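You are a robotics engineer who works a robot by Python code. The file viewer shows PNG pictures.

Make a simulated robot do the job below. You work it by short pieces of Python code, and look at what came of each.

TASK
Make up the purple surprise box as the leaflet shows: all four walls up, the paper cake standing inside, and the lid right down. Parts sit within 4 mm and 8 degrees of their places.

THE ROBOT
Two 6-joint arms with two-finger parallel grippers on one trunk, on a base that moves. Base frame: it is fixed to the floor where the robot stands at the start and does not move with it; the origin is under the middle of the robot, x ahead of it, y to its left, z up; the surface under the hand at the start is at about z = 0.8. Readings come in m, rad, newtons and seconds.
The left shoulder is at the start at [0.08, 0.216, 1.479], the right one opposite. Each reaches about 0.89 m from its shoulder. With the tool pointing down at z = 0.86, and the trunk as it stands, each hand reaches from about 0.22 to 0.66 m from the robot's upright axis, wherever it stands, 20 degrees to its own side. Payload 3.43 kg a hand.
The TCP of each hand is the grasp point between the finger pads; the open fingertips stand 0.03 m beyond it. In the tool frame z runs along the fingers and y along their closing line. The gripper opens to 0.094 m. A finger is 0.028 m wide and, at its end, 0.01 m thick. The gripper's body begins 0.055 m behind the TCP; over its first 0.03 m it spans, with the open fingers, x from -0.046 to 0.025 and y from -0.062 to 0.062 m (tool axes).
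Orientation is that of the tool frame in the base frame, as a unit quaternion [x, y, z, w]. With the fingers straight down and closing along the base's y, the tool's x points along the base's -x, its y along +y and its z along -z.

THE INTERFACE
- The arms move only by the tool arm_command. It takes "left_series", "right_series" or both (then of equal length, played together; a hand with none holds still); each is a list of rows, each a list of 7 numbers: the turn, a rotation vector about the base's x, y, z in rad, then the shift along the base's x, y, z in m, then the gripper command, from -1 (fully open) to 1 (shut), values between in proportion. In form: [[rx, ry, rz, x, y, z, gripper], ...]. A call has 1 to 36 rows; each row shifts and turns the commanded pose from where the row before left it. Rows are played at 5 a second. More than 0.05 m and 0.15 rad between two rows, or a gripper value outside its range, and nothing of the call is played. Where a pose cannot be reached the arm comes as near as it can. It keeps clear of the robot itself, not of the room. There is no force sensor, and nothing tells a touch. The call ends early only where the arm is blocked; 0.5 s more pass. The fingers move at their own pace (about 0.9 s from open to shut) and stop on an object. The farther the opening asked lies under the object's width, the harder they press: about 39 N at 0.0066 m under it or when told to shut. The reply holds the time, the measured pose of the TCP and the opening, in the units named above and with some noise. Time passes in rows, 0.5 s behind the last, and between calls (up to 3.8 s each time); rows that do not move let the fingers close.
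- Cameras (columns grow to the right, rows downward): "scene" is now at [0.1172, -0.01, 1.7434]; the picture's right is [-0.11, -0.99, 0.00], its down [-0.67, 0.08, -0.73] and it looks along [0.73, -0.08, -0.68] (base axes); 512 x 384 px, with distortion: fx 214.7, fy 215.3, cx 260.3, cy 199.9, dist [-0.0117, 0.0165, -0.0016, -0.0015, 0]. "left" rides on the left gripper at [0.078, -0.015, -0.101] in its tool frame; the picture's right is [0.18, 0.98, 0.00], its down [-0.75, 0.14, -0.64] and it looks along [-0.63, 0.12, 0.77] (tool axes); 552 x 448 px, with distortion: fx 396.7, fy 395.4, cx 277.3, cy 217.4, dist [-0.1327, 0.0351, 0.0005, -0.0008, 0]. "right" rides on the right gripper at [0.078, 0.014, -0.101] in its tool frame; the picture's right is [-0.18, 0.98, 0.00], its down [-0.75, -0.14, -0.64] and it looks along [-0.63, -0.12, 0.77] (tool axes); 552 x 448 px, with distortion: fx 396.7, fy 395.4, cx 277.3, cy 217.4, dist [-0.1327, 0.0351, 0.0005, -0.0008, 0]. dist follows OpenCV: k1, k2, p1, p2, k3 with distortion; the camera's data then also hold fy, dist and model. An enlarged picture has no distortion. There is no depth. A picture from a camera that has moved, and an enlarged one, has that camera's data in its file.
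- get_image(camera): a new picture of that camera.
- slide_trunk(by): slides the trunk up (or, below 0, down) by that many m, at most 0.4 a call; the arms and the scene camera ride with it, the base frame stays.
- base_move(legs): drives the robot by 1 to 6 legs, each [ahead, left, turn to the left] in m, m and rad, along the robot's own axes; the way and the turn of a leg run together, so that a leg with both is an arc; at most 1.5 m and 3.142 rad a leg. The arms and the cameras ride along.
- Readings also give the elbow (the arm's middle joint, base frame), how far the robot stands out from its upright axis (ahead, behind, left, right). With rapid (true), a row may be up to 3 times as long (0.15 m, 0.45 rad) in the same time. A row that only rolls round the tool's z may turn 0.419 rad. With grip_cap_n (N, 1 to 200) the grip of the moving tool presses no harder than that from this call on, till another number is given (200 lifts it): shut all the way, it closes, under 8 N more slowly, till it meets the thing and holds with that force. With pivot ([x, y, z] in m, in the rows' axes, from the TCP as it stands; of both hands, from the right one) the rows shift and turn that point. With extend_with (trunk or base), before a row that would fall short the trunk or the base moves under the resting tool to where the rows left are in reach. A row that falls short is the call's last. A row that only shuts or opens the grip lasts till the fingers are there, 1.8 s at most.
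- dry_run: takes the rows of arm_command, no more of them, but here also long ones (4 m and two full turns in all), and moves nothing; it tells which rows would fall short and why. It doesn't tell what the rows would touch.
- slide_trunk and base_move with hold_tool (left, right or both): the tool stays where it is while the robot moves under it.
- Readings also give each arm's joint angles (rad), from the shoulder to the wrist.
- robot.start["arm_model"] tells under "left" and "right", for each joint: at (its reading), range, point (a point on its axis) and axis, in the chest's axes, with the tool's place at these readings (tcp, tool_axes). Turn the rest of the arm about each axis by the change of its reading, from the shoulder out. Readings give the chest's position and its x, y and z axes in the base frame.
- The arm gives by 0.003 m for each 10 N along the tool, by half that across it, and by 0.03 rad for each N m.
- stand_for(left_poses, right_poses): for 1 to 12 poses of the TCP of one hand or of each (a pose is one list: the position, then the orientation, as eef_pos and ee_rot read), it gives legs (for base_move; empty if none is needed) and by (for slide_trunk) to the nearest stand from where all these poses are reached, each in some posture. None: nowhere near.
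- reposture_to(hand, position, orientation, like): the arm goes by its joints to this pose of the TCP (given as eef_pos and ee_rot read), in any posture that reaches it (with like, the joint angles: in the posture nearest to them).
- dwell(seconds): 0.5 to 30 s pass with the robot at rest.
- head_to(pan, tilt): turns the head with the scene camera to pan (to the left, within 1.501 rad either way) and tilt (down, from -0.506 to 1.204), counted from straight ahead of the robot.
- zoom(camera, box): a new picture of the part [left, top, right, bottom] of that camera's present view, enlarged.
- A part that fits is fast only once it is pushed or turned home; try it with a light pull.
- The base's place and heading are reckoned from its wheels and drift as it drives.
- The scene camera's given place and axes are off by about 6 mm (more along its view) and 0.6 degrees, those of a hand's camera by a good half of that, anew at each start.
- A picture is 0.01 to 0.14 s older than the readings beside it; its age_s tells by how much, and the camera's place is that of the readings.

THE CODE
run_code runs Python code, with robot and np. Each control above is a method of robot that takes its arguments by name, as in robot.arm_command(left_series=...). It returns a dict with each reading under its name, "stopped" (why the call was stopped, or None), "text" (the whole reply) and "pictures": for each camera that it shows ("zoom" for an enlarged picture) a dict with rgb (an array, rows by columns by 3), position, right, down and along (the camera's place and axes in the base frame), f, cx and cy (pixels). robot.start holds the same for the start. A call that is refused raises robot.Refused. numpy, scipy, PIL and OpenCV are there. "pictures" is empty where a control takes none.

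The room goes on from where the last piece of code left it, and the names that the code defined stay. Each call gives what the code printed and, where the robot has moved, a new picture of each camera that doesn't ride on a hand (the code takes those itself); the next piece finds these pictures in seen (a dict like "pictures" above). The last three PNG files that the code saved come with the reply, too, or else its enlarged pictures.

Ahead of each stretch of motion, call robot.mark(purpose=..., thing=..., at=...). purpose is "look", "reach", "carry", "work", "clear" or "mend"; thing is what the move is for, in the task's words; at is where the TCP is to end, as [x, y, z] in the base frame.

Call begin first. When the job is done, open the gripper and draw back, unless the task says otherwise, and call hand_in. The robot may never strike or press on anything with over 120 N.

Request:
begin()

```text
The code runs in /workdir/runs/start0.
clock: 0.0
left_eef_pos: [0.4424, 0.1279, 1.0118]
left_ee_rot: [-0.001, 1.0, -0.001, 0.0]
left_gripper_width: 0.094
left_joint angles: [-0.237, 0.084, 0.0, 1.904, 0.002, -1.986, 0.241]
left_elbow: [0.1458, 0.201, 1.1184]
right_eef_pos: [0.5429, -0.3406, 1.0101]
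right_ee_rot: [0.0, 1.0, 0.0, 0.0]
right_gripper_width: 0.094
right_joint angles: [0.264, 0.368, 0.0, 1.511, 0.0, -1.88, -0.264]
right_elbow: [0.2395, -0.2588, 1.1527]
trunk travel left (down, up): [-0.811, 0.029]
robot x, y, heading: [0.0007, -0.0014, -0.0]
stands out: [0.589, 0.332, 0.307, 0.403]
chest position: [0.0011, -0.0006, 1.4787]
chest axes: [[1.0, 0.0, -0.0002], [0.0, 1.0, 0.0], [0.0002, 0.0, 1.0]]
head pan, tilt: [-0.113, 0.745]
at 0 s; pictures: scene
```

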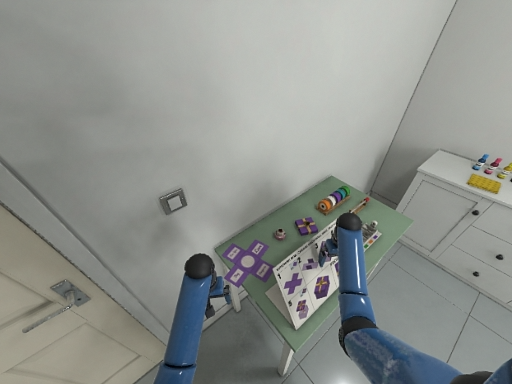

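```python
import numpy as np, cv2
from PIL import Image
print(robot.start.keys())
print(robot.start['text'])
z=robot.zoom(camera='scene',box=[200,160,420,340])
Image.fromarray(z['pictures']['zoom']['rgb']).save('a.png')
z=robot.zoom(camera='scene',box=[265,225,355,335])
Image.fromarray(z['pictures']['zoom']['rgb']).save('b.png')
z=robot.zoom(camera='scene',box=[215,205,325,295])
Image.fromarray(z['pictures']['zoom']['rgb']).save('c.png')
print({k:(v if k!='rgb' else v.shape) for k,v in z['pictures']['zoom'].items()})
```

```text
dict_keys(['stopped', 'text', 'clock', 'left_eef_pos', 'left_ee_rot', 'left_gripper_width', 'left_joint angles', 'left_elbow', 'right_eef_pos', 'right_ee_rot', 'right_gripper_width', 'right_joint angles', 'right_elbow', 'trunk travel left (down, up)', 'robot x, y, heading', 'stands out', 'chest position', 'chest axes', 'head pan, tilt', 'pictures', 'arm_model'])
clock: 0.0
left_eef_pos: [0.4424, 0.1279, 1.0118]
left_ee_rot: [-0.001, 1.0, -0.001, 0.0]
left_gripper_width: 0.094
left_joint angles: [-0.237, 0.084, 0.0, 1.904, 0.002, -1.986, 0.241]
left_elbow: [0.1458, 0.201, 1.1184]
right_eef_pos: [0.5429, -0.3406, 1.0101]
right_ee_rot: [0.0, 1.0, 0.0, 0.0]
right_gripper_width: 0.094
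right_joint angles: [0.264, 0.368, 0.0, 1.511, 0.0, -1.88, -0.264]
right_elbow: [0.2395, -0.2588, 1.1527]
trunk travel left (down, up): [-0.811, 0.029]
robot x, y, heading: [0.0007, -0.0014, -0.0]
stands out: [0.589, 0.332, 0.307, 0.403]
chest position: [0.0011, -0.0006, 1.4787]
chest axes: [[1.0, 0.0, -0.0002], [0.0, 1.0, 0.0], [0.0002, 0.0, 1.0]]
head pan, tilt: [-0.113, 0.745]
{'position': array([ 0.1172, -0.01  ,  1.7434]), 'right': array([-0.1133, -0.9936,  0.    ]), 'down': array([-0.6739,  0.0769, -0.7349]), 'along': array([ 0.7301, -0.0833, -0.6782]), 'f': 913.7, 'cx': 213.9, 'cy': -21.9, 'age_s': 0.026, 'rgb': (384, 512, 3)}
at 0 s; pictures: a.png, b.png, c.png
```

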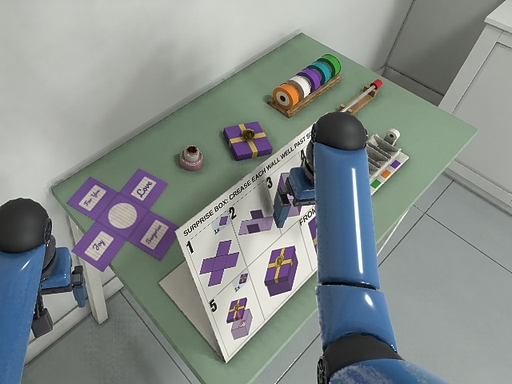

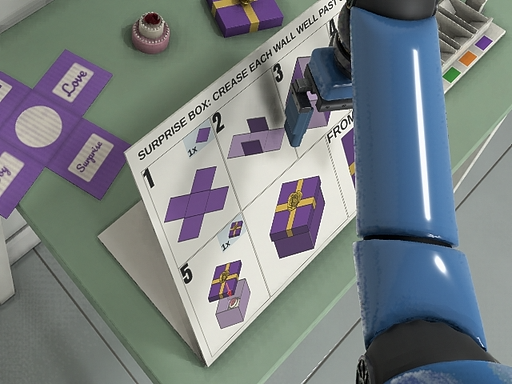

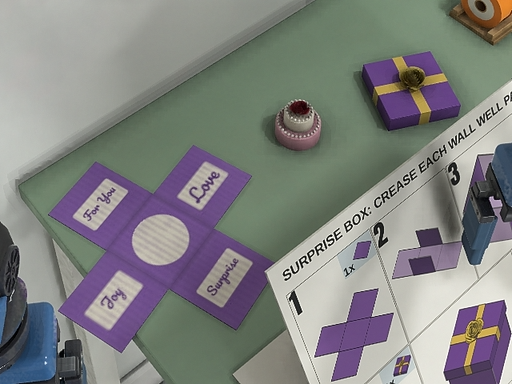

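```python
for c in ['left','right']:
    r=robot.get_image(camera=c)
    p=r['pictures'][c]
    Image.fromarray(p['rgb']).save(c+'.png')
    print({k:(v if k!='rgb' else v.shape) for k,v in p.items()})
z=robot.zoom(camera='scene',box=[275,215,365,285])
Image.fromarray(z['pictures']['zoom']['rgb']).save('b.png')
print(robot.start['arm_model'])
```

```text
{'position': array([0.3647, 0.1125, 1.1129]), 'right': array([-1.869e-01,  9.823e-01, -6.000e-04]), 'down': array([0.7526, 0.1435, 0.6427]), 'along': array([ 0.6314,  0.1197, -0.7661]), 'f': 396.7, 'cx': 277.3, 'cy': 217.4, 'fy': 395.4, 'dist': array([-0.1327,  0.0351,  0.0005, -0.0008,  0.    ]), 'model': 'radial', 'age_s': 0.052, 'rgb': (448, 552, 3)}
{'position': array([ 0.4642, -0.3258,  1.1113]), 'right': array([1.839e-01, 9.829e-01, 5.000e-04]), 'down': array([ 0.7533, -0.1413,  0.6423]), 'along': array([ 0.6315, -0.1177, -0.7664]), 'f': 396.7, 'cx': 277.3, 'cy': 217.4, 'fy': 395.4, 'dist': array([-0.1327,  0.0351,  0.0005, -0.0008,  0.    ]), 'model': 'radial', 'age_s': 0.051, 'rgb': (448, 552, 3)}
{'left': {'at': [-0.23771, 0.08465, 0.0, 1.90346, 0.00087, -1.98688, 0.24016], 'range': [[-1.8675, 1.8675], [-1.15192, 2.16421], [0.0, 0.0], [0.03491, 2.56563], [-2.86234, 2.86234], [-2.00713, 2.00713], [-3.00197, 3.00197]], 'point': [[0.0796, 0.2157, 0.1021], [0.0797, 0.2157, 0.0002], [0.0886, 0.2135, -0.1081], [0.1454, 0.1998, -0.3578], [0.2502, 0.1744, -0.3504], [0.4421, 0.1279, -0.2629], [0.4421, 0.1278, -0.3329]], 'axis': [[-0.0002, 0.0, 1.0], [-0.2355, -0.9719, 0.0], [0.0, 0.0, 0.0], [-0.2355, -0.9719, 0.0], [-0.8884, 0.2153, -0.4055], [-0.2359, -0.9718, 0.0008], [-0.0012, 0.0011, 1.0]], 'slides': [False, False, False, False, False, False, False], 'tcp': [0.4423, 0.1276, -0.4679], 'tool_axes': [[-1.0, -0.002, -0.0012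], [-0.002, 1.0, -0.0011], [0.0012, -0.0011, -1.0]]}, 'right': {'at': [0.26372, 0.36879, 0.0, 1.51093, -0.00017, -1.87972, -0.26372], 'range': [[-1.8675, 1.8675], [-1.15192, 2.16421], [0.0, 0.0], [0.03491, 2.56563], [-2.86234, 2.86234], [-2.00713, 2.00713], [-3.00197, 3.00197]], 'point': [[0.0796, -0.2156, 0.1021], [0.0797, -0.2156, 0.0002], [0.1175, -0.2258, -0.1012], [0.2392, -0.2586, -0.3245], [0.3435, -0.2868, -0.3288], [0.5421, -0.3404, -0.2631], [0.5421, -0.3404, -0.3331]], 'axis': [[0.0002, 0.0, -1.0], [-0.2606, -0.9654, 0.0], [0.0, 0.0, 0.0], [-0.2606, -0.9654, 0.0], [0.9197, -0.2483, 0.3043], [-0.2607, -0.9654, 0.0001], [0.0002, -0.0001, -1.0]], 'slides': [False, False, False, False, False, False, False], 'tcp': [0.5422, -0.3404, -0.4681], 'tool_axes': [[-1.0, 0.0, -0.0002], [0.0, 1.0, -0.0001], [0.0002, -0.0001, -1.0]]}}
at 0 s; pictures: left.png, right.png, b.png
```

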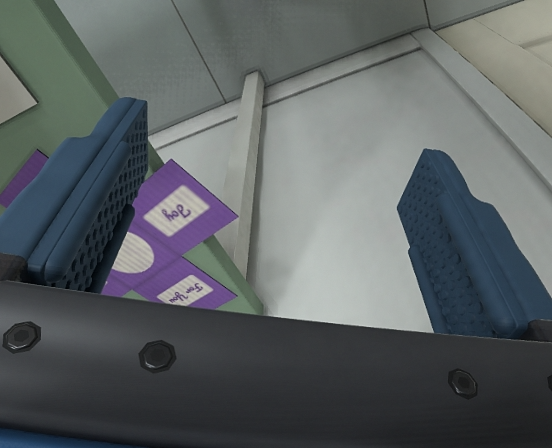

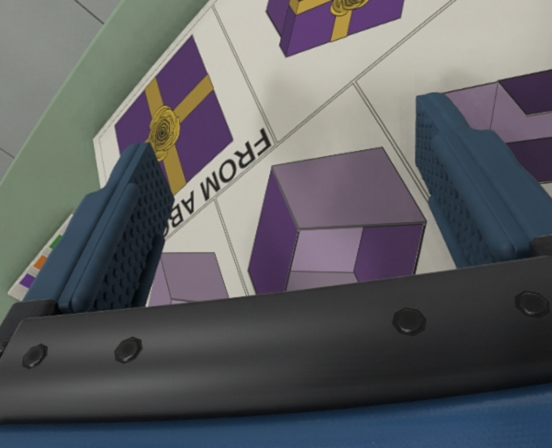

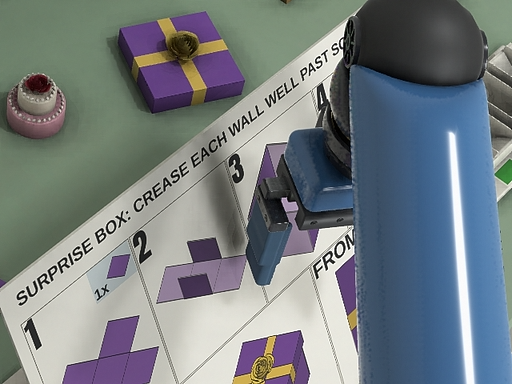

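```python
from scipy.spatial.transform import Rotation as Rot
np.set_printoptions(precision=4,suppress=True)
def ray(p,u,v):
    f=p['f']; fy=p.get('fy',f)
    if 'dist' in p:
        K=np.array([[f,0,p['cx']],[0,fy,p['cy']],[0,0,1]])
        x,y=cv2.undistortPointsIter(np.array([[[u,v]]],float),K,np.array(p['dist']),None,None,(cv2.TERM_CRITERIA_COUNT|cv2.TERM_CRITERIA_EPS,50,1e-9))[0,0]
    else:
        x=(u-p['cx'])/f; y=(v-p['cy'])/fy
    d=x*np.array(p['right'])+y*np.array(p['down'])+np.array(p['along'])
    return np.array(p['position']),d/np.linalg.norm(d)
def onz(p,u,v,z):
    o,d=ray(p,u,v); return o+d*(z-o[2])/d[2]
def proj(p,P):
    q=np.array(P,float)-p['position']
    c=np.array([q@p['right'],q@p['down'],q@p['along']])
    x,y=c[:2]/c[2]
    if 'dist' in p:
        k1,k2,p1,p2,k3=p['dist']; r2=x*x+y*y; s=1+k1*r2+k2*r2*r2+k3*r2**3
        x,y=x*s+2*p1*x*y+p2*(r2+2*x*x), y*s+p1*(r2+2*y*y)+2*p2*x*y
    return np.array([p['f']*x+p['cx'],p.get('fy',p['f'])*y+p['cy']])
def tri(obs):
    A=np.zeros((3,3));b=np.zeros(3)
    for p,u,v in obs:
        o,d=ray(p,u,v);M=np.eye(3)-np.outer(d,d);A+=M;b+=M@o
    P=np.linalg.solve(A,b)
    return P,[np.linalg.norm(np.cross(P-ray(p,u,v)[0],ray(p,u,v)[1])) for p,u,v in obs]
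def zoom(cam,box,name=None,scale=1):
    p=robot.zoom(camera=cam,box=box)['pictures']['zoom']
    if name: save(p,name,scale)
    return p
def save(p,name,scale=1):
    im=Image.fromarray(p['rgb'])
    if scale!=1: im=im.resize((int(im.width*scale),int(im.height*scale)),Image.LANCZOS)
    im.save(name)
pL0=robot.get_image(camera='left')['pictures']['left']
pR0=robot.get_image(camera='right')['pictures']['right']
pS0=robot.get_image(camera='scene')['pictures']['scene']
zb=zoom('scene',[212,232,288,289],'a.png',2)
zc=zoom('scene',[266,208,330,256],'b.png',2)
zl=zoom('left',[60,130,280,320],'c.png',2)
print(zb['rgb'].shape,zl['rgb'].shape)
```

```text
(384, 512, 3) (449, 552, 3)
at 0 s; pictures: a.png, b.png, c.png
```

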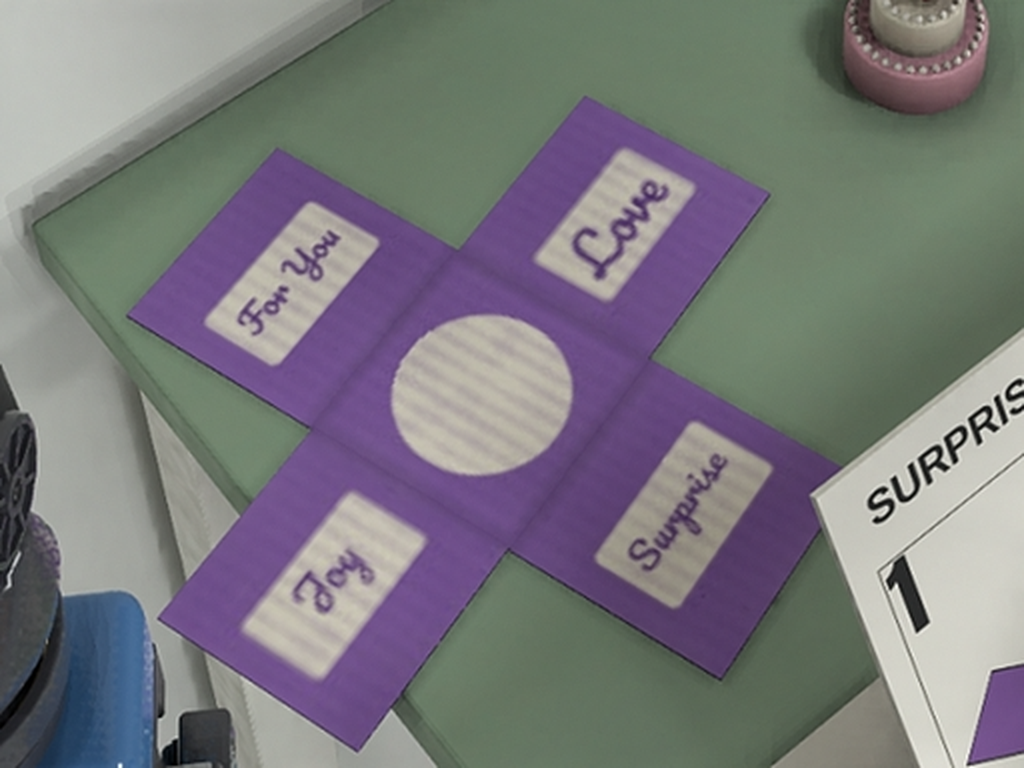

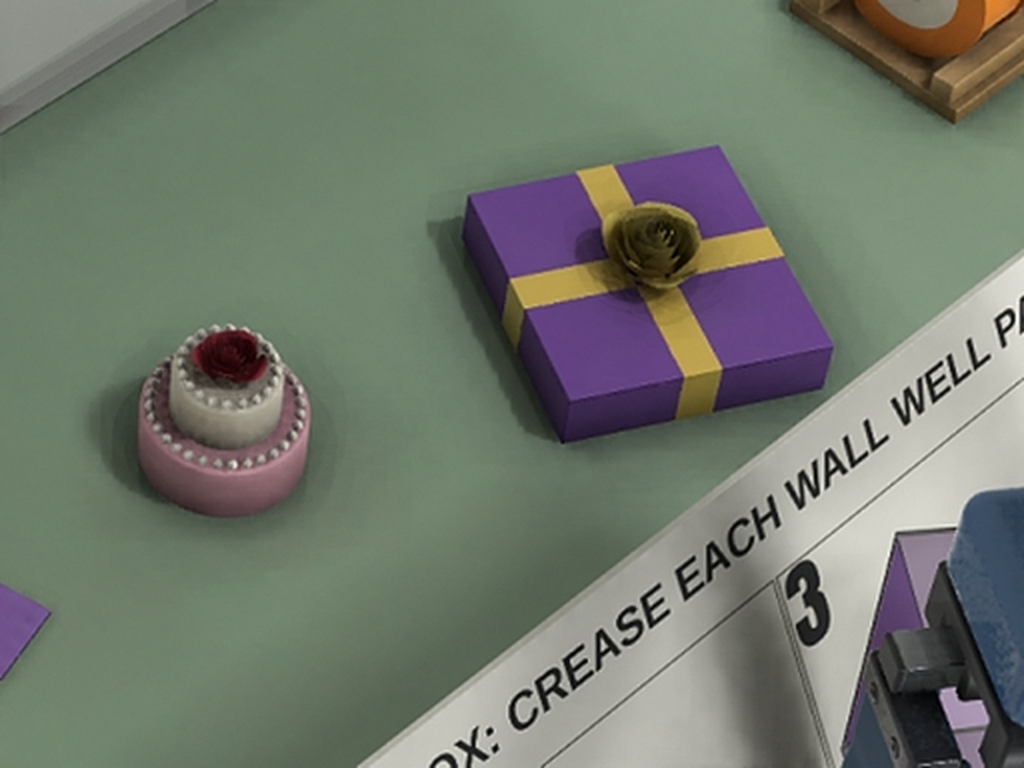

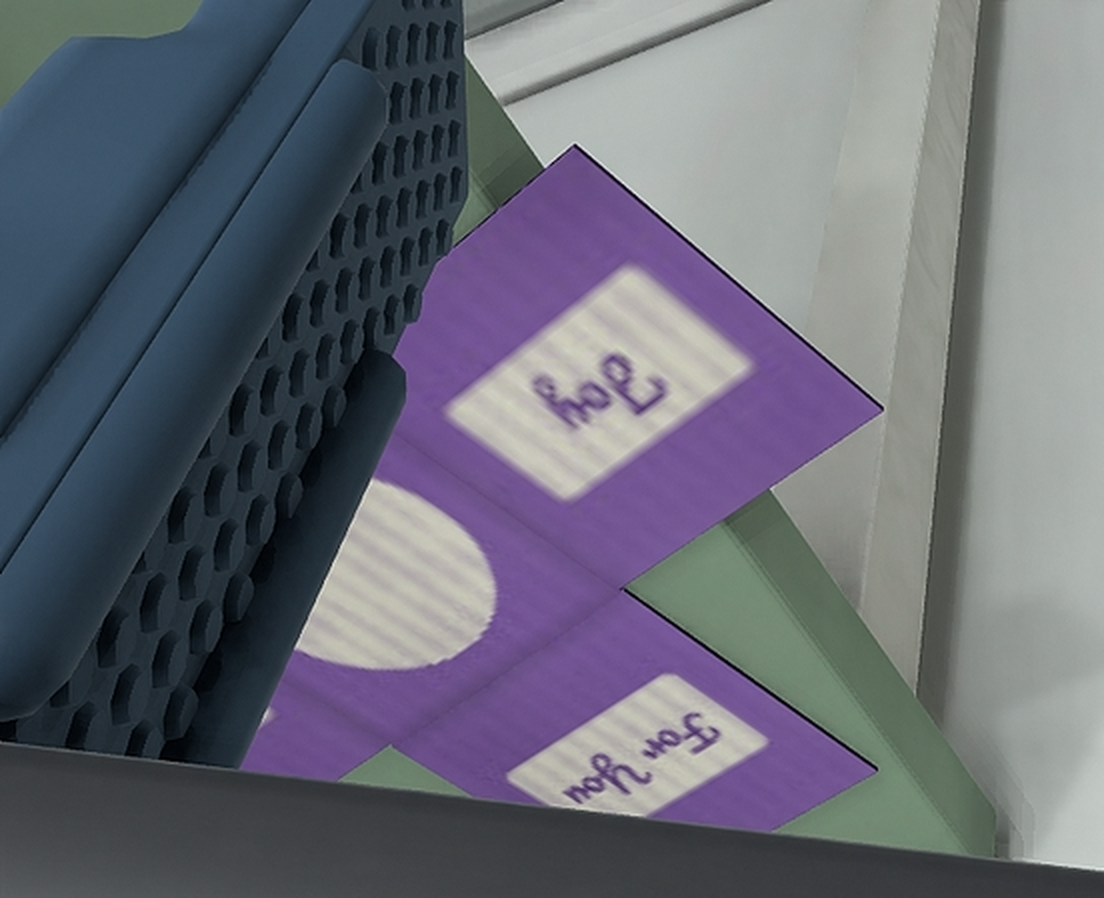

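```python
def h(u,v,s=2): return ((u+0.5)/s-0.5,(v+0.5)/s-0.5)
pairs={'JoyO1':((159,619),(883,408)),'JoyO2':((359,751),(575,146)),'I_JF':((310,429),(624,589)),'FO1':((127,317),(878,769)),'I_FL':((459,249),(390,746))}
for k,(a,b) in pairs.items():
    print(k,*tri([(zb,*h(*a)),(zl,*h(*b))]))
pts={'JoyO1':(159,619),'JoyO2':(359,751),'I_JF':(310,429),'FO1':(127,317),'FO2':(277,148),'I_FL':(459,249),'LO1':(586,96),'LO2':(770,193),'I_LS':(650,359),'SO2':(721,680),'I_SJ':(509,550),'tcorner':(33,226),'tedge':(403,694),'tedge2':(470,765),'tback':(385,0)}
for z in (0.80,0.79):
  print(z)
  for k,a in pts.items(): print(k,onz(zb,*h(*a),z))
```

```text
JoyO1 [0.6246 0.113  0.7991] [np.float64(0.009448656474403615), np.float64(0.009448656474403577)]
JoyO2 [0.5872 0.0421 0.7665] [np.float64(0.006177221751465339), np.float64(0.006177221751465296)]
I_JF [0.6939 0.058  0.7987] [np.float64(0.009058842128920585), np.float64(0.00905884212892068)]
FO1 [0.7357 0.1254 0.8143] [np.float64(0.010159899725908491), np.float64(0.010159899725908477)]
I_FL [ 0.7655 -0.0016  0.7991] [np.float64(0.009077061353589412), np.float64(0.009077061353589364)]
0.8
JoyO1 [0.6202 0.1038 0.8   ]
JoyO2 [0.5656 0.0369 0.8   ]
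I_JF [0.6879 0.0499 0.8   ]
FO1 [0.7429 0.1171 0.8   ]
FO2 [0.814  0.0595 0.8   ]
I_FL [ 0.7588 -0.0092  0.8   ]
LO1 [ 0.8253 -0.0647  0.8   ]
LO2 [ 0.7707 -0.1317  0.8   ]
I_LS [ 0.7027 -0.0767  0.8   ]
SO2 [ 0.5764 -0.0866  0.8   ]
I_SJ [ 0.6322 -0.0186  0.8   ]
tcorner [0.7879 0.1541 0.8   ]
tedge [0.5837 0.0212 0.8   ]
tedge2 [0.5567 0.0003 0.8   ]
tback [0.8837 0.0135 0.8   ]
0.79
JoyO1 [0.6255 0.105  0.79  ]
JoyO2 [0.5704 0.0373 0.79  ]
I_JF [0.6939 0.0505 0.79  ]
FO1 [0.7495 0.1185 0.79  ]
FO2 [0.8213 0.0602 0.79  ]
I_FL [ 0.7656 -0.0091  0.79  ]
LO1 [ 0.8329 -0.0653  0.79  ]
LO2 [ 0.7776 -0.133   0.79  ]
I_LS [ 0.7089 -0.0774  0.79  ]
SO2 [ 0.5813 -0.0874  0.79  ]
I_SJ [ 0.6376 -0.0187  0.79  ]
tcorner [0.795  0.1558 0.79  ]
tedge [0.5887 0.0216 0.79  ]
tedge2 [0.5613 0.0004 0.79  ]
tback [0.8918 0.0138 0.79  ]
at 0 s; pictures: none, as the robot has not moved
```

```python
z1=zoom('right',[230,130,450,310],'a.png',2)
z2=zoom('scene',[276,252,336,297],'b.png',2)
z3=zoom('scene',[280,270,345,330],'c.png',2)
```

```text
at 0 s; pictures: a.png, b.png, c.png
```

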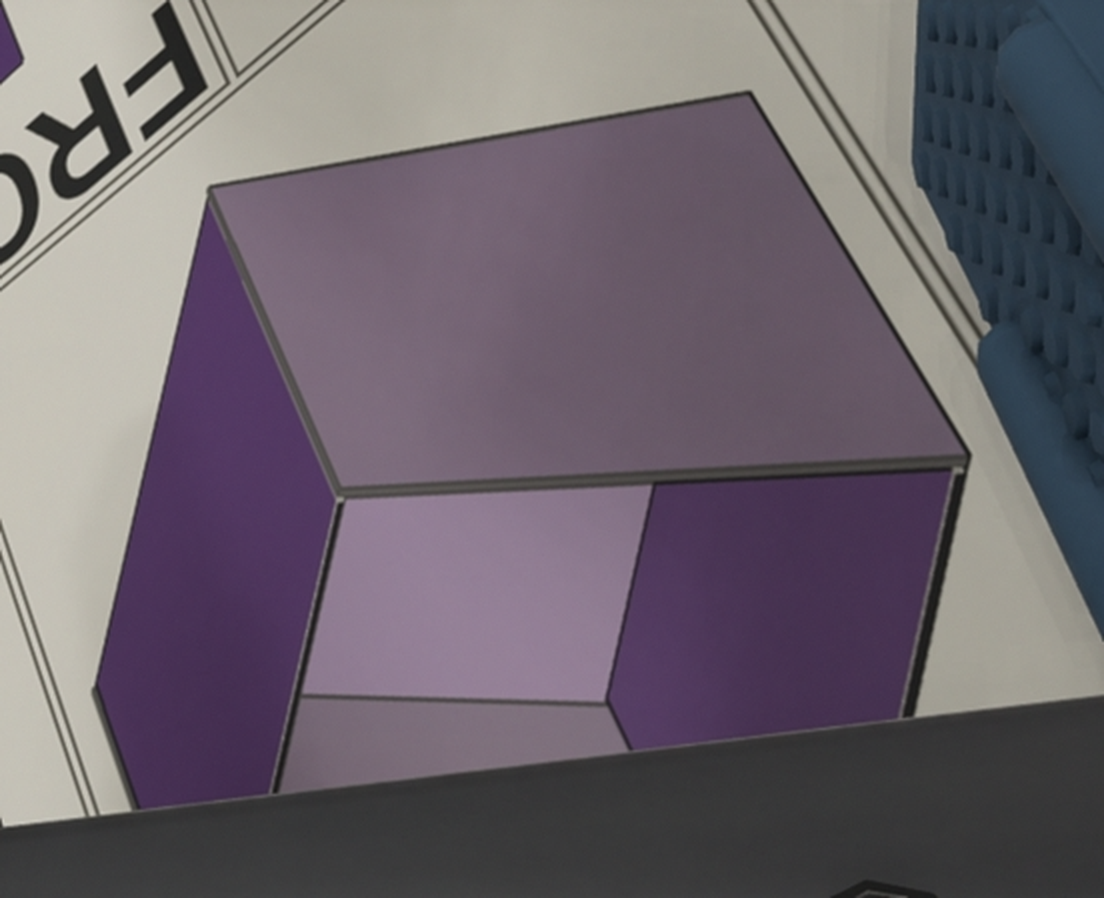

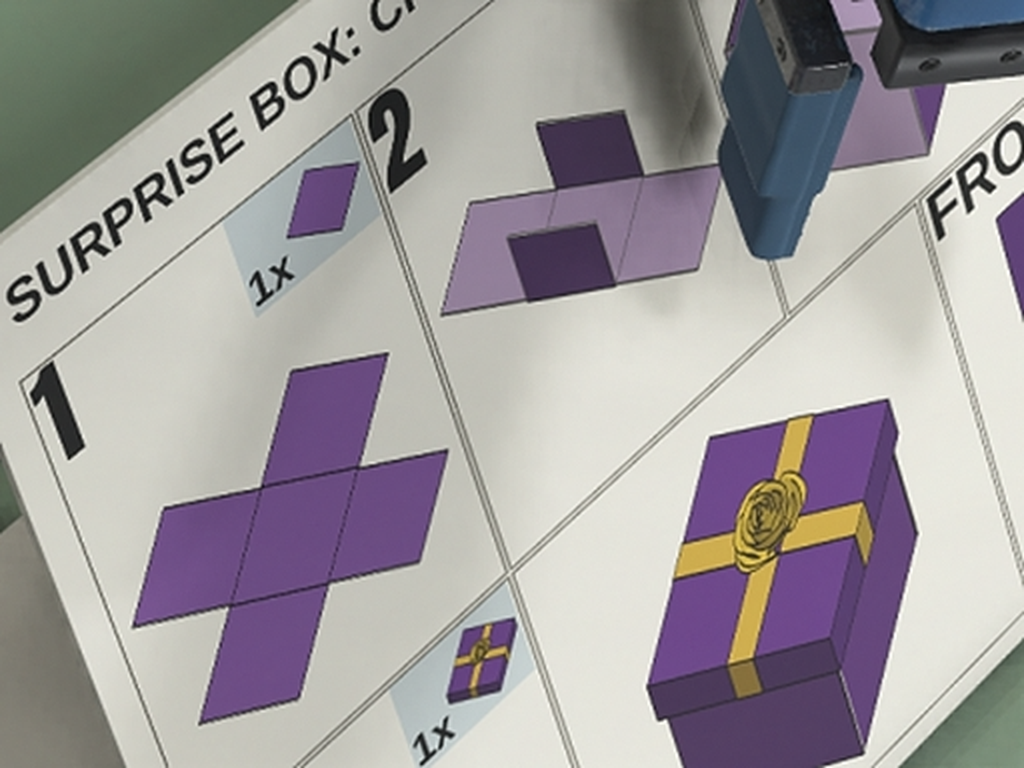

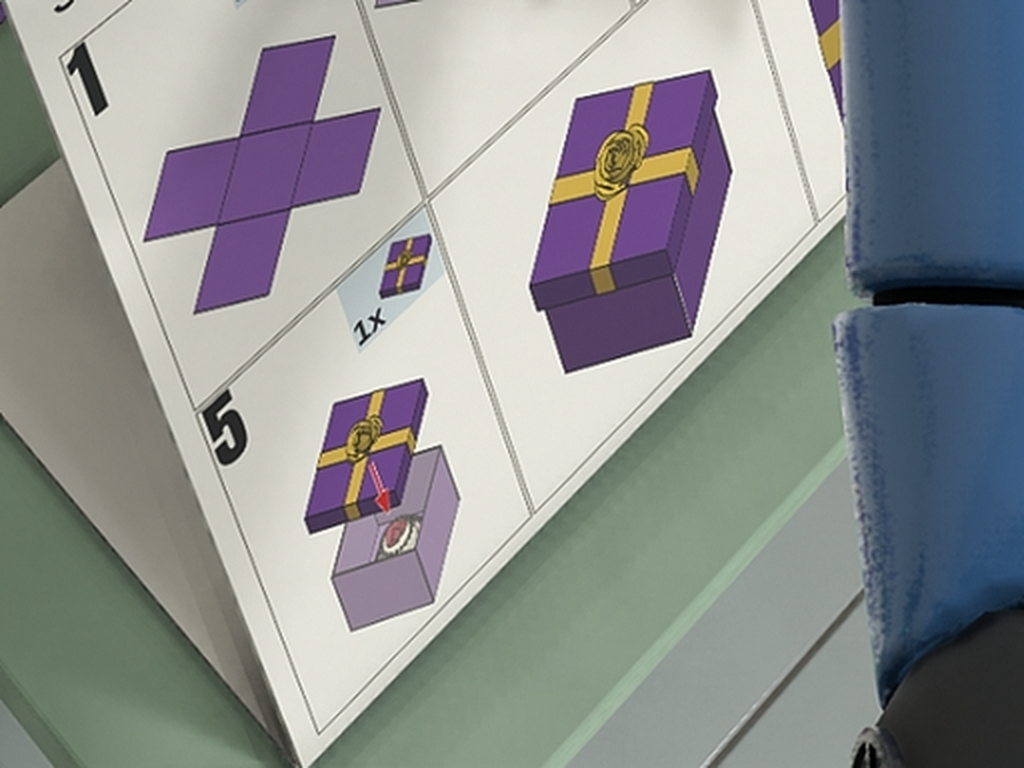

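```python
z4=zoom('scene',[200,230,370,384],'a.png',2)
z5=zoom('scene',[0,170,280,384],'b.png',2)
z6=zoom('scene',[300,160,430,270],'c.png',2)
```

```text
at 0 s; pictures: a.png, b.png, c.png
```

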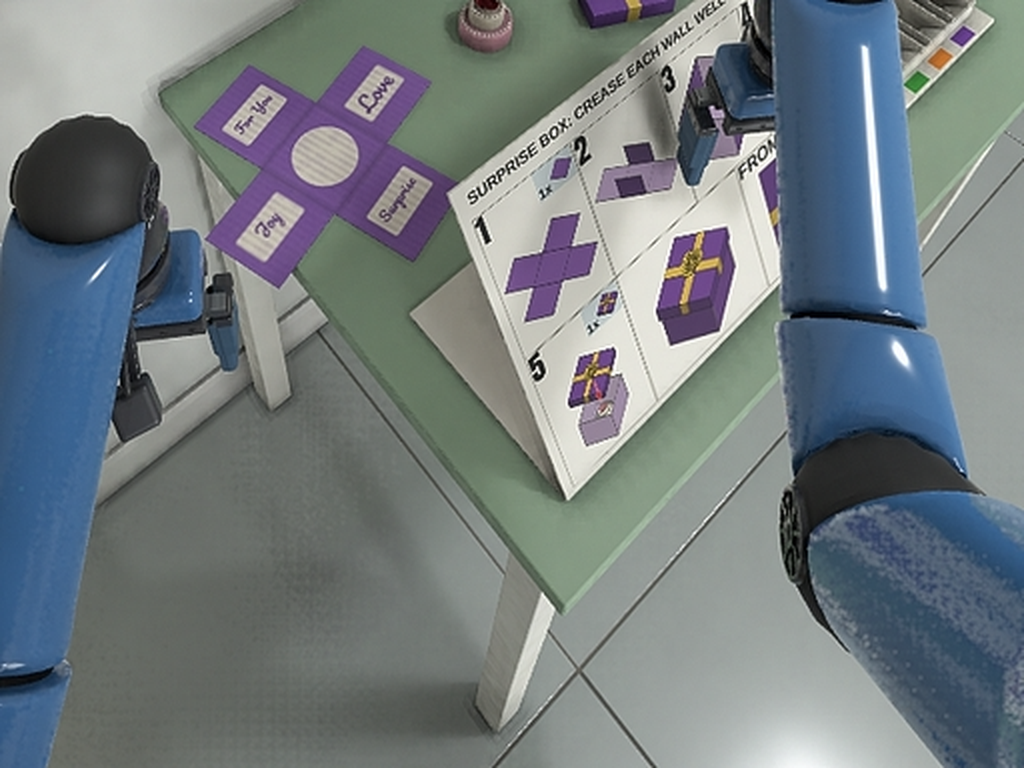

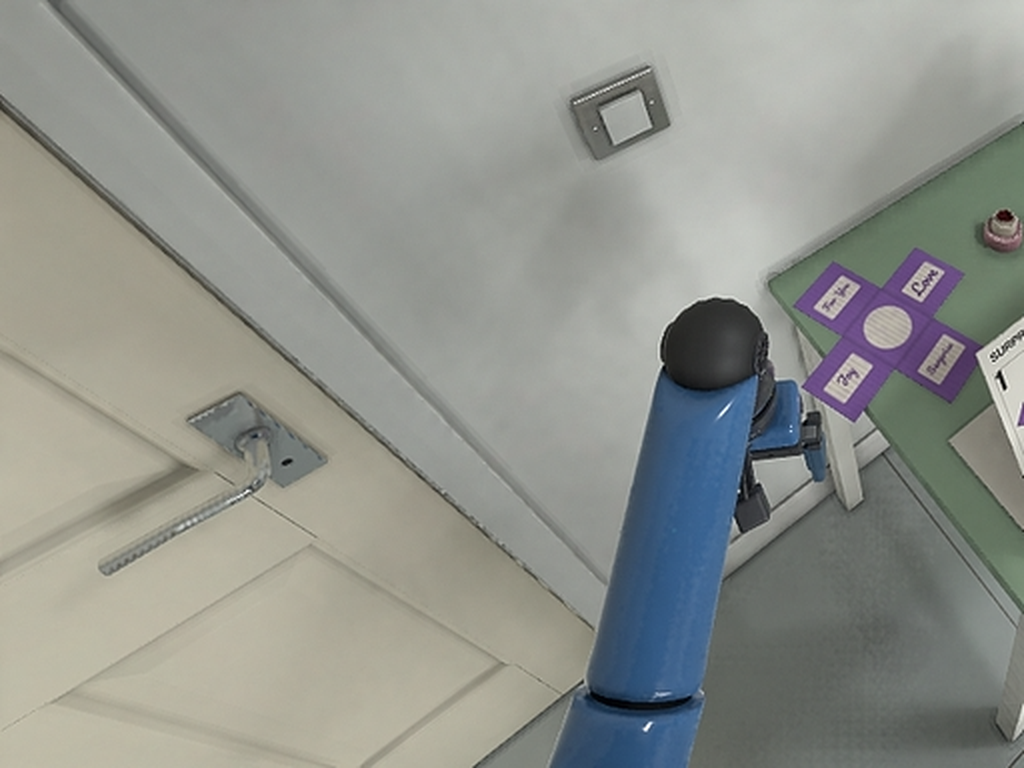

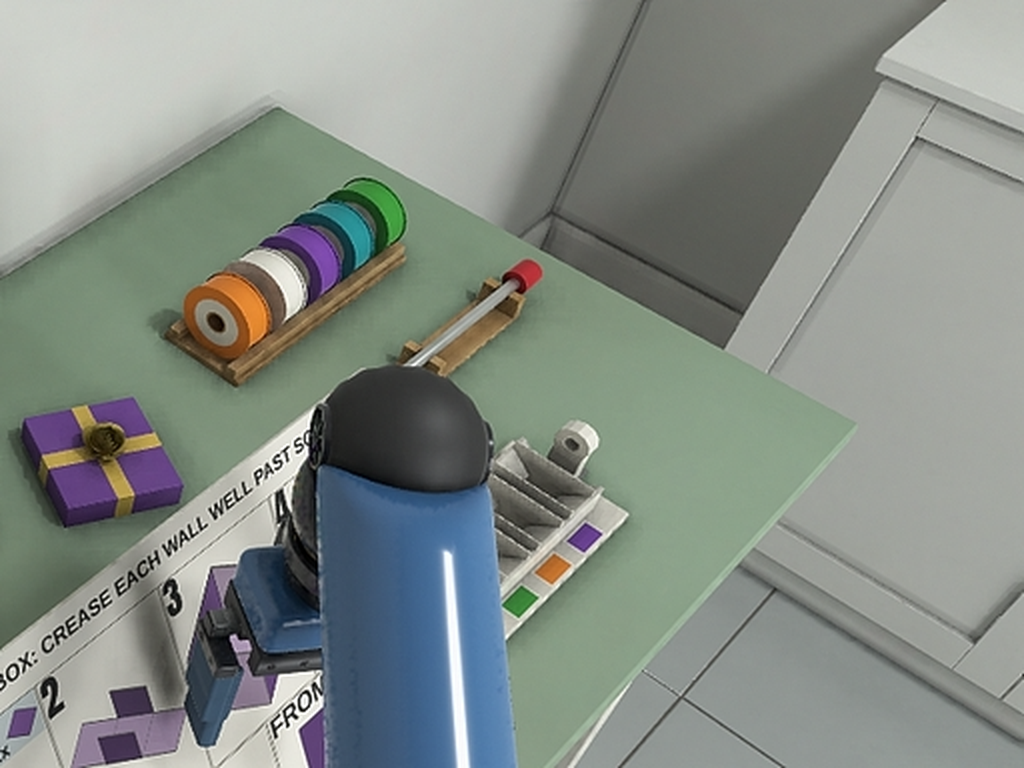

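```python
C=onz(zb,*h(33,226),0.8); Cf=onz(z4,*h(563,607),0.8); Cb=onz(z6,*h(277,106),0.8); Cr=onz(z6,*h(856,424),0.8)
print(C,Cf,Cb,Cr)
U=(C-Cf)/np.linalg.norm(C-Cf); V=np.cross([0,0,1],U)
print('U',U,np.degrees(np.arctan2(U[1],U[0])),np.linalg.norm(C-Cf),np.linalg.norm(C-Cb))
def T(P): P=np.array(P,float); return np.array([(P-C)@U,(P-C)@V,P[2]])
print('corners',T(Cf),T(Cb),T(Cr))
for k,a in pts.items(): print(k,T(onz(zb,*h(*a),0.8)))
lf=onz(z4,*h(569,499),0.8); lb=onz(z4,*h(410,314),0.8)
print('leaflet feet',T(lf),T(lb))
for z in (0.95,1.0,1.03,1.06): print('leaflet top',T(onz(z4,*h(447,192),z)))
print('cake',T(onz(zc,*h(224,455),0.81)),onz(zc,*h(224,455),0.81))
for a in [(469,195),(720,146),(833,346),(568,400)]: print('lid',T(onz(zc,*h(*a),0.825)))
for a in [(562,442),(824,388),(462,238)]: print('lidb',T(onz(zc,*h(*a),0.8)))
print('leg feet',T(onz(z4,*h(500,733),0)),T(onz(z4,*h(272,410),0)))
print('skirting',T(onz(z4,*h(100,505),0)),T(onz(z4,*h(325,320),0)))
def onu(p,u,v,uu):
    o,d=ray(p,u,v); return o+d*((uu-(o-C)@U)/(d@U))
print('switch',T(onu(z5,*h(620,112),0.03)),'handle',T(onu(z5,*h(255,440),0.03)),T(onu(z5,*h(105,570),-0.03)))
print('robot',T([0,0,0]))
```

```text
[0.7879 0.1541 0.8   ] [ 0.3019 -0.1609  0.8   ] [ 1.3397 -0.6809  0.8   ] [ 0.8499 -1.0043  0.8   ]
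U [0.8392 0.5438 0.    ] 32.9442696758604 0.5791693968654124 1.0008538803087146
corners [-0.5792 -0.      0.8   ] [ 0.009  -1.0008  0.8   ] [-0.5779 -1.0058  0.8   ]
JoyO1 [-0.1681  0.049   0.8   ]
JoyO2 [-0.2503  0.0225  0.8   ]
I_JF [-0.1406 -0.033   0.8   ]
FO1 [-0.0579 -0.0065  0.8   ]
FO2 [-0.0296 -0.0935  0.8   ]
I_FL [-0.1132 -0.1211  0.8   ]
LO1 [-0.0876 -0.2039  0.8   ]
LO2 [-0.1698 -0.2304  0.8   ]
I_LS [-0.197  -0.1473  0.8   ]
SO2 [-0.3084 -0.0869  0.8   ]
I_SJ [-0.2246 -0.0602  0.8   ]
tcorner [0.  0.  0.8]
tedge [-0.2436 -0.0004  0.8   ]
tedge2 [-0.2777 -0.0033  0.8   ]
tback [ 0.0039 -0.17    0.8   ]
leaflet feet [-0.5329 -0.0552  0.8   ] [-0.3424 -0.0531  0.8   ]
leaflet top [-0.3349 -0.0962  0.95  ]
leaflet top [-0.3549 -0.0758  1.    ]
leaflet top [-0.3669 -0.0636  1.03  ]
leaflet top [-0.3789 -0.0514  1.06  ]
cake [-0.1645 -0.3126  0.81  ] [ 0.8198 -0.1977  0.81  ]
lid [-0.1435 -0.4519  0.825 ]
lid [-0.185  -0.5399  0.825 ]
lid [-0.2716 -0.498   0.825 ]
lid [-0.2296 -0.41    0.825 ]
lidb [-0.2293 -0.4122  0.8   ]
lidb [-0.2714 -0.5005  0.8   ]
lidb [-0.1426 -0.4531  0.8   ]
leg feet [-0.5594 -0.0335  0.    ] [-0.058  -0.0314  0.    ]
skirting [-0.0063  0.2348  0.    ] [ 0.0007 -0.1774  0.    ]
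switch [0.03   0.1023 1.177 ] handle [0.03   0.5295 0.9889] [-0.03    0.6409  0.9988]
robot [-0.745   0.2992  0.    ]
at 0 s; pictures: none, as the robot has not moved
```

```python
from scipy.optimize import least_squares
AM=robot.start['arm_model']
IDX=[0,1,3,4,5,6]
def fk(arm,q7):
    m=AM[arm]; R=np.eye(3); t=np.zeros(3); P=[]
    for i in range(7):
        p=np.array(m['point'][i]); a=np.array(m['axis'][i])
        P.append(R@p+t)
        if np.linalg.norm(a)<0.5: continue
        Ri=Rot.from_rotvec(a/np.linalg.norm(a)*(q7[i]-m['at'][i])).as_matrix()
        t=t+R@(p-Ri@p); R=R@Ri
    return R@np.array(m['tcp'])+t, R@np.array(m['tool_axes']).T, P
def ik(arm,p,R,q0):
    m=AM[arm]; lo=np.array([m['range'][i][0] for i in IDX]); hi=np.array([m['range'][i][1] for i in IDX])
    def f(x):
        q=np.zeros(7); q[IDX]=x; pp,RR,_=fk(arm,q)
        return np.r_[pp-p,0.3*Rot.from_matrix(RR@R.T).as_rotvec()]
    s=least_squares(f,np.clip(np.array(q0)[IDX],lo+1e-4,hi-1e-4),bounds=(lo,hi),xtol=1e-6,ftol=1e-8,max_nfev=40)
    q=np.zeros(7); q[IDX]=s.x
    return q,np.linalg.norm(s.fun),np.minimum(s.x-lo,hi-s.x)
def Rz(a): return Rot.from_rotvec([0,0,a]).as_matrix()
def Rv(ax,a): ax=np.array(ax,float); return Rot.from_rotvec(ax/np.linalg.norm(ax)*a).as_matrix()
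def B(u,v,z): P=C+u*U+v*V; return np.array([P[0],P[1],z])
ZUP=np.array([0,0,1.]); rad=np.radians
def hd(a): return np.array([np.cos(a),np.sin(a),0])
def pinchR(d):
    z=-d; y=-ZUP; return np.c_[np.cross(y,z),y,z]
def foldpose(c,yaw,th,s=0.092,a=0.045):
    d=hd(yaw); hinge=c+a*d; Rf=Rv(np.cross(d,ZUP),th)
    return hinge+Rf@(s*d), Rf@pinchR(d)
def rollpose(c,yaw,side,ph,s=0.092,a=0.045):
    d=hd(yaw); n=side*np.cross(d,ZUP)  # side +1: wall side
    hp=c+a*n; Rr=Rv(np.cross(ZUP,n),ph); p,R=foldpose(c,yaw,0,s,a)
    return hp+Rr@(p-hp), Rr@R
def plan():
    c=np.array([0.695,-0.014,0.8]); y=rad(140.5); L=[]
    L.append(('pre',*foldpose(c,y,0,0.14)))
    for ph in (0,40,80,125,60,0): L.append((f'A{ph}',*rollpose(c,y,1,rad(ph))))
    c2=c+0.035*U
    for ph in (40,80,125,60,0): L.append((f'B{ph}',*rollpose(c2,y,-1,rad(ph))))
    for th in (30,60,90): L.append((f'J{th}',*foldpose(c2,y,rad(th))))
    c3=B(-0.16,-0.075,0.8)
    for dy in (45,90,135,180): L.append((f'T{dy}',*foldpose(c3,y-rad(dy),rad(90))))
    L.append(('J125',*foldpose(c3,y-rad(180),rad(125))))
    L.append(('up',*foldpose(c3,y-rad(180),rad(90),0.135)))
    L.append(('x',*foldpose(c3,y-rad(90),rad(90),0.135)))
    for th in (90,45,0,45,90): L.append((f'L{th}',*foldpose(c3,y,rad(th))))
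    for dy,th in ((0,122),(-45,122),(-70,122),(70,122),(90,122)): L.append((f'L{dy}_{th}',*foldpose(c3,y+rad(dy),rad(th))))
    return L
def test(stand,zc,L,arm='left',verbose=True,q0=None):
    x,y,hh=stand; Rb=Rz(hh); o=np.array([x,y,zc]); q=np.array(q0 if q0 is not None else [0,0.3,0,1.3,1.2,-0.8,0]); out=[]
    for n,p,R in L:
        q,e,mg=ik(arm,Rb.T@(p-o),Rb.T@R,q)
        P=fk(arm,q)[2]
        if verbose: print(n.ljust(9),np.round(np.degrees(q[IDX])),'err %.4f'%e,'mg %.0f'%np.degrees(mg.min()),'elb',np.round(T(Rb@P[3]+o),2),'wr',np.round(T(Rb@P[5]+o),2))
        out.append((e,mg.min()))
    return out
_=test((0,0,0),1.2,plan())
```

```text
pre       [  3.  -6.  96.  90. -43.   0.] err 0.0000 mg 51 elb [-0.56  0.44  0.84] wr [-0.29  0.28  0.8 ]
A0        [ -2.  -0.  90.  90. -38.  -0.] err 0.0000 mg 57 elb [-0.53  0.42  0.84] wr [-0.27  0.24  0.8 ]
A40       [ -1.   0.  95.  84. -39.  48.] err 0.0000 mg 52 elb [-0.53  0.42  0.84] wr [-0.26  0.24  0.83]
A80       [  3.   3.  94.  82. -43.  91.] err 0.0000 mg 53 elb [-0.51  0.41  0.84] wr [-0.24  0.25  0.84]
A125      [  6.   7.  89.  85. -46. 132.] err 0.0000 mg 40 elb [-0.49  0.4   0.84] wr [-0.2   0.26  0.84]
A60       [  1.   1.  95.  82. -41.  70.] err 0.0000 mg 52 elb [-0.52  0.41  0.84] wr [-0.25  0.24  0.84]
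A0        [ -2.  -0.  90.  90. -38.  -0.] err 0.0000 mg 57 elb [-0.53  0.42  0.84] wr [-0.27  0.24  0.8 ]
B40       [ -0.   3.  92.  84. -40. -33.] err 0.0000 mg 55 elb [-0.52  0.41  0.84] wr [-0.25  0.23  0.83]
B80       [ -3.   0.  98.  79. -37. -67.] err 0.0000 mg 49 elb [-0.53  0.41  0.84] wr [-0.27  0.22  0.84]
B125      [  -8.   -3.   99.   79.  -32. -112.] err 0.0000 mg 48 elb [-0.55  0.42  0.84] wr [-0.3   0.21  0.84]
B60       [ -2.   2.  95.  82. -38. -49.] err 0.0000 mg 52 elb [-0.52  0.41  0.84] wr [-0.26  0.23  0.84]
B0        [  1.   4.  85.  91. -41.  -1.] err 0.0000 mg 62 elb [-0.51  0.4   0.84] wr [-0.24  0.24  0.8 ]
J30       [ -3.  11. 103.  35. -65.  53.] err 0.0000 mg 44 elb [-0.47  0.37  0.85] wr [-0.23  0.2   0.95]
J60       [-10.  31.  93.  14. -97.  66.] err 0.0000 mg 18 elb [-0.4   0.29  0.91] wr [-0.19  0.09  1.06]
J90       [ -17.   57.   52.    0. -108.   67.] err 0.0000 mg 7 elb [-0.35  0.19  1.03] wr [-0.15 -0.05  1.1 ]
T45       [ -15.   56.   53.    0. -109.   21.] err 0.0000 mg 6 elb [-0.35  0.2   1.03] wr [-0.14 -0.04  1.1 ]
T90       [-15.  67.  31.  -0. -98. -24.] err 0.0000 mg 17 elb [-0.33  0.18  1.09] wr [-0.12 -0.06  1.1 ]
T135      [-17.  76.  12.  -0. -87. -67.] err 0.0125 mg 10 elb [-0.33  0.16  1.15] wr [-0.13 -0.08  1.1 ]
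T180      [ -20.   76.   12.    0.  -87. -109.] err 0.0134 mg 10 elb [-0.35  0.15  1.15] wr [-0.16 -0.11  1.1 ]
J125      [ -14.   35.   84.   14.  -86. -112.] err 0.0000 mg 29 elb [-0.4   0.26  0.92] wr [-0.2   0.04  1.04]
up        [ -20.   79.   12.    0.  -91. -109.] err 0.0092 mg 10 elb [-0.34  0.15  1.17] wr [-0.15 -0.11  1.14]
x         [-15.  84.   2.  -0. -87. -24.] err 0.0092 mg 0 elb [-0.32  0.16  1.2 ] wr [-0.11 -0.07  1.14]
L90       [-18.  80.   2.  -0. -87.  68.] err 0.0532 mg 0 elb [-0.33  0.16  1.17] wr [-0.13 -0.08  1.09]
L45       [ -3.  69.   2.  42. -59.  28.] err 0.1976 mg 0 elb [-0.28  0.23  1.1 ] wr [-0.04  0.06  0.96]
L0        [  3.  39.   2. 130. -74. -60.] err 0.1260 mg 0 elb [-0.34  0.31  0.94] wr [-0.18  0.22  0.68]
L45       [ -3.  69.   2.  42. -59.  28.] err 0.1976 mg 0 elb [-0.28  0.23  1.1 ] wr [-0.04  0.06  0.96]
L90       [-18.  80.   2.  -0. -87.  68.] err 0.0532 mg 0 elb [-0.33  0.16  1.17] wr [-0.13 -0.08  1.09]
L0_122    [ -22.   74.   12.  -10. -109.   71.] err 0.0726 mg 6 elb [-0.36  0.14  1.13] wr [-0.18 -0.11  1.08]
L-45_122  [-27.  72.  12. -27. -99.  31.] err 0.0294 mg 10 elb [-0.38  0.13  1.13] wr [-0.23 -0.14  1.06]
L-70_122  [-29.  76.   2. -32. -86.  14.] err 0.0049 mg 0 elb [-0.39  0.12  1.15] wr [-0.25 -0.15  1.05]
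L70_122   [ -12.   73.   12.   22. -103.  135.] err 0.0491 mg 10 elb [-0.31  0.18  1.13] wr [-0.09 -0.04  1.07]
L90_122   [-10.  72.  12.  28. -98. 152.] err 0.0241 mg 10 elb [-0.3   0.19  1.12] wr [-0.07 -0.02  1.06]
at 0 s; pictures: none, as the robot has not moved
```

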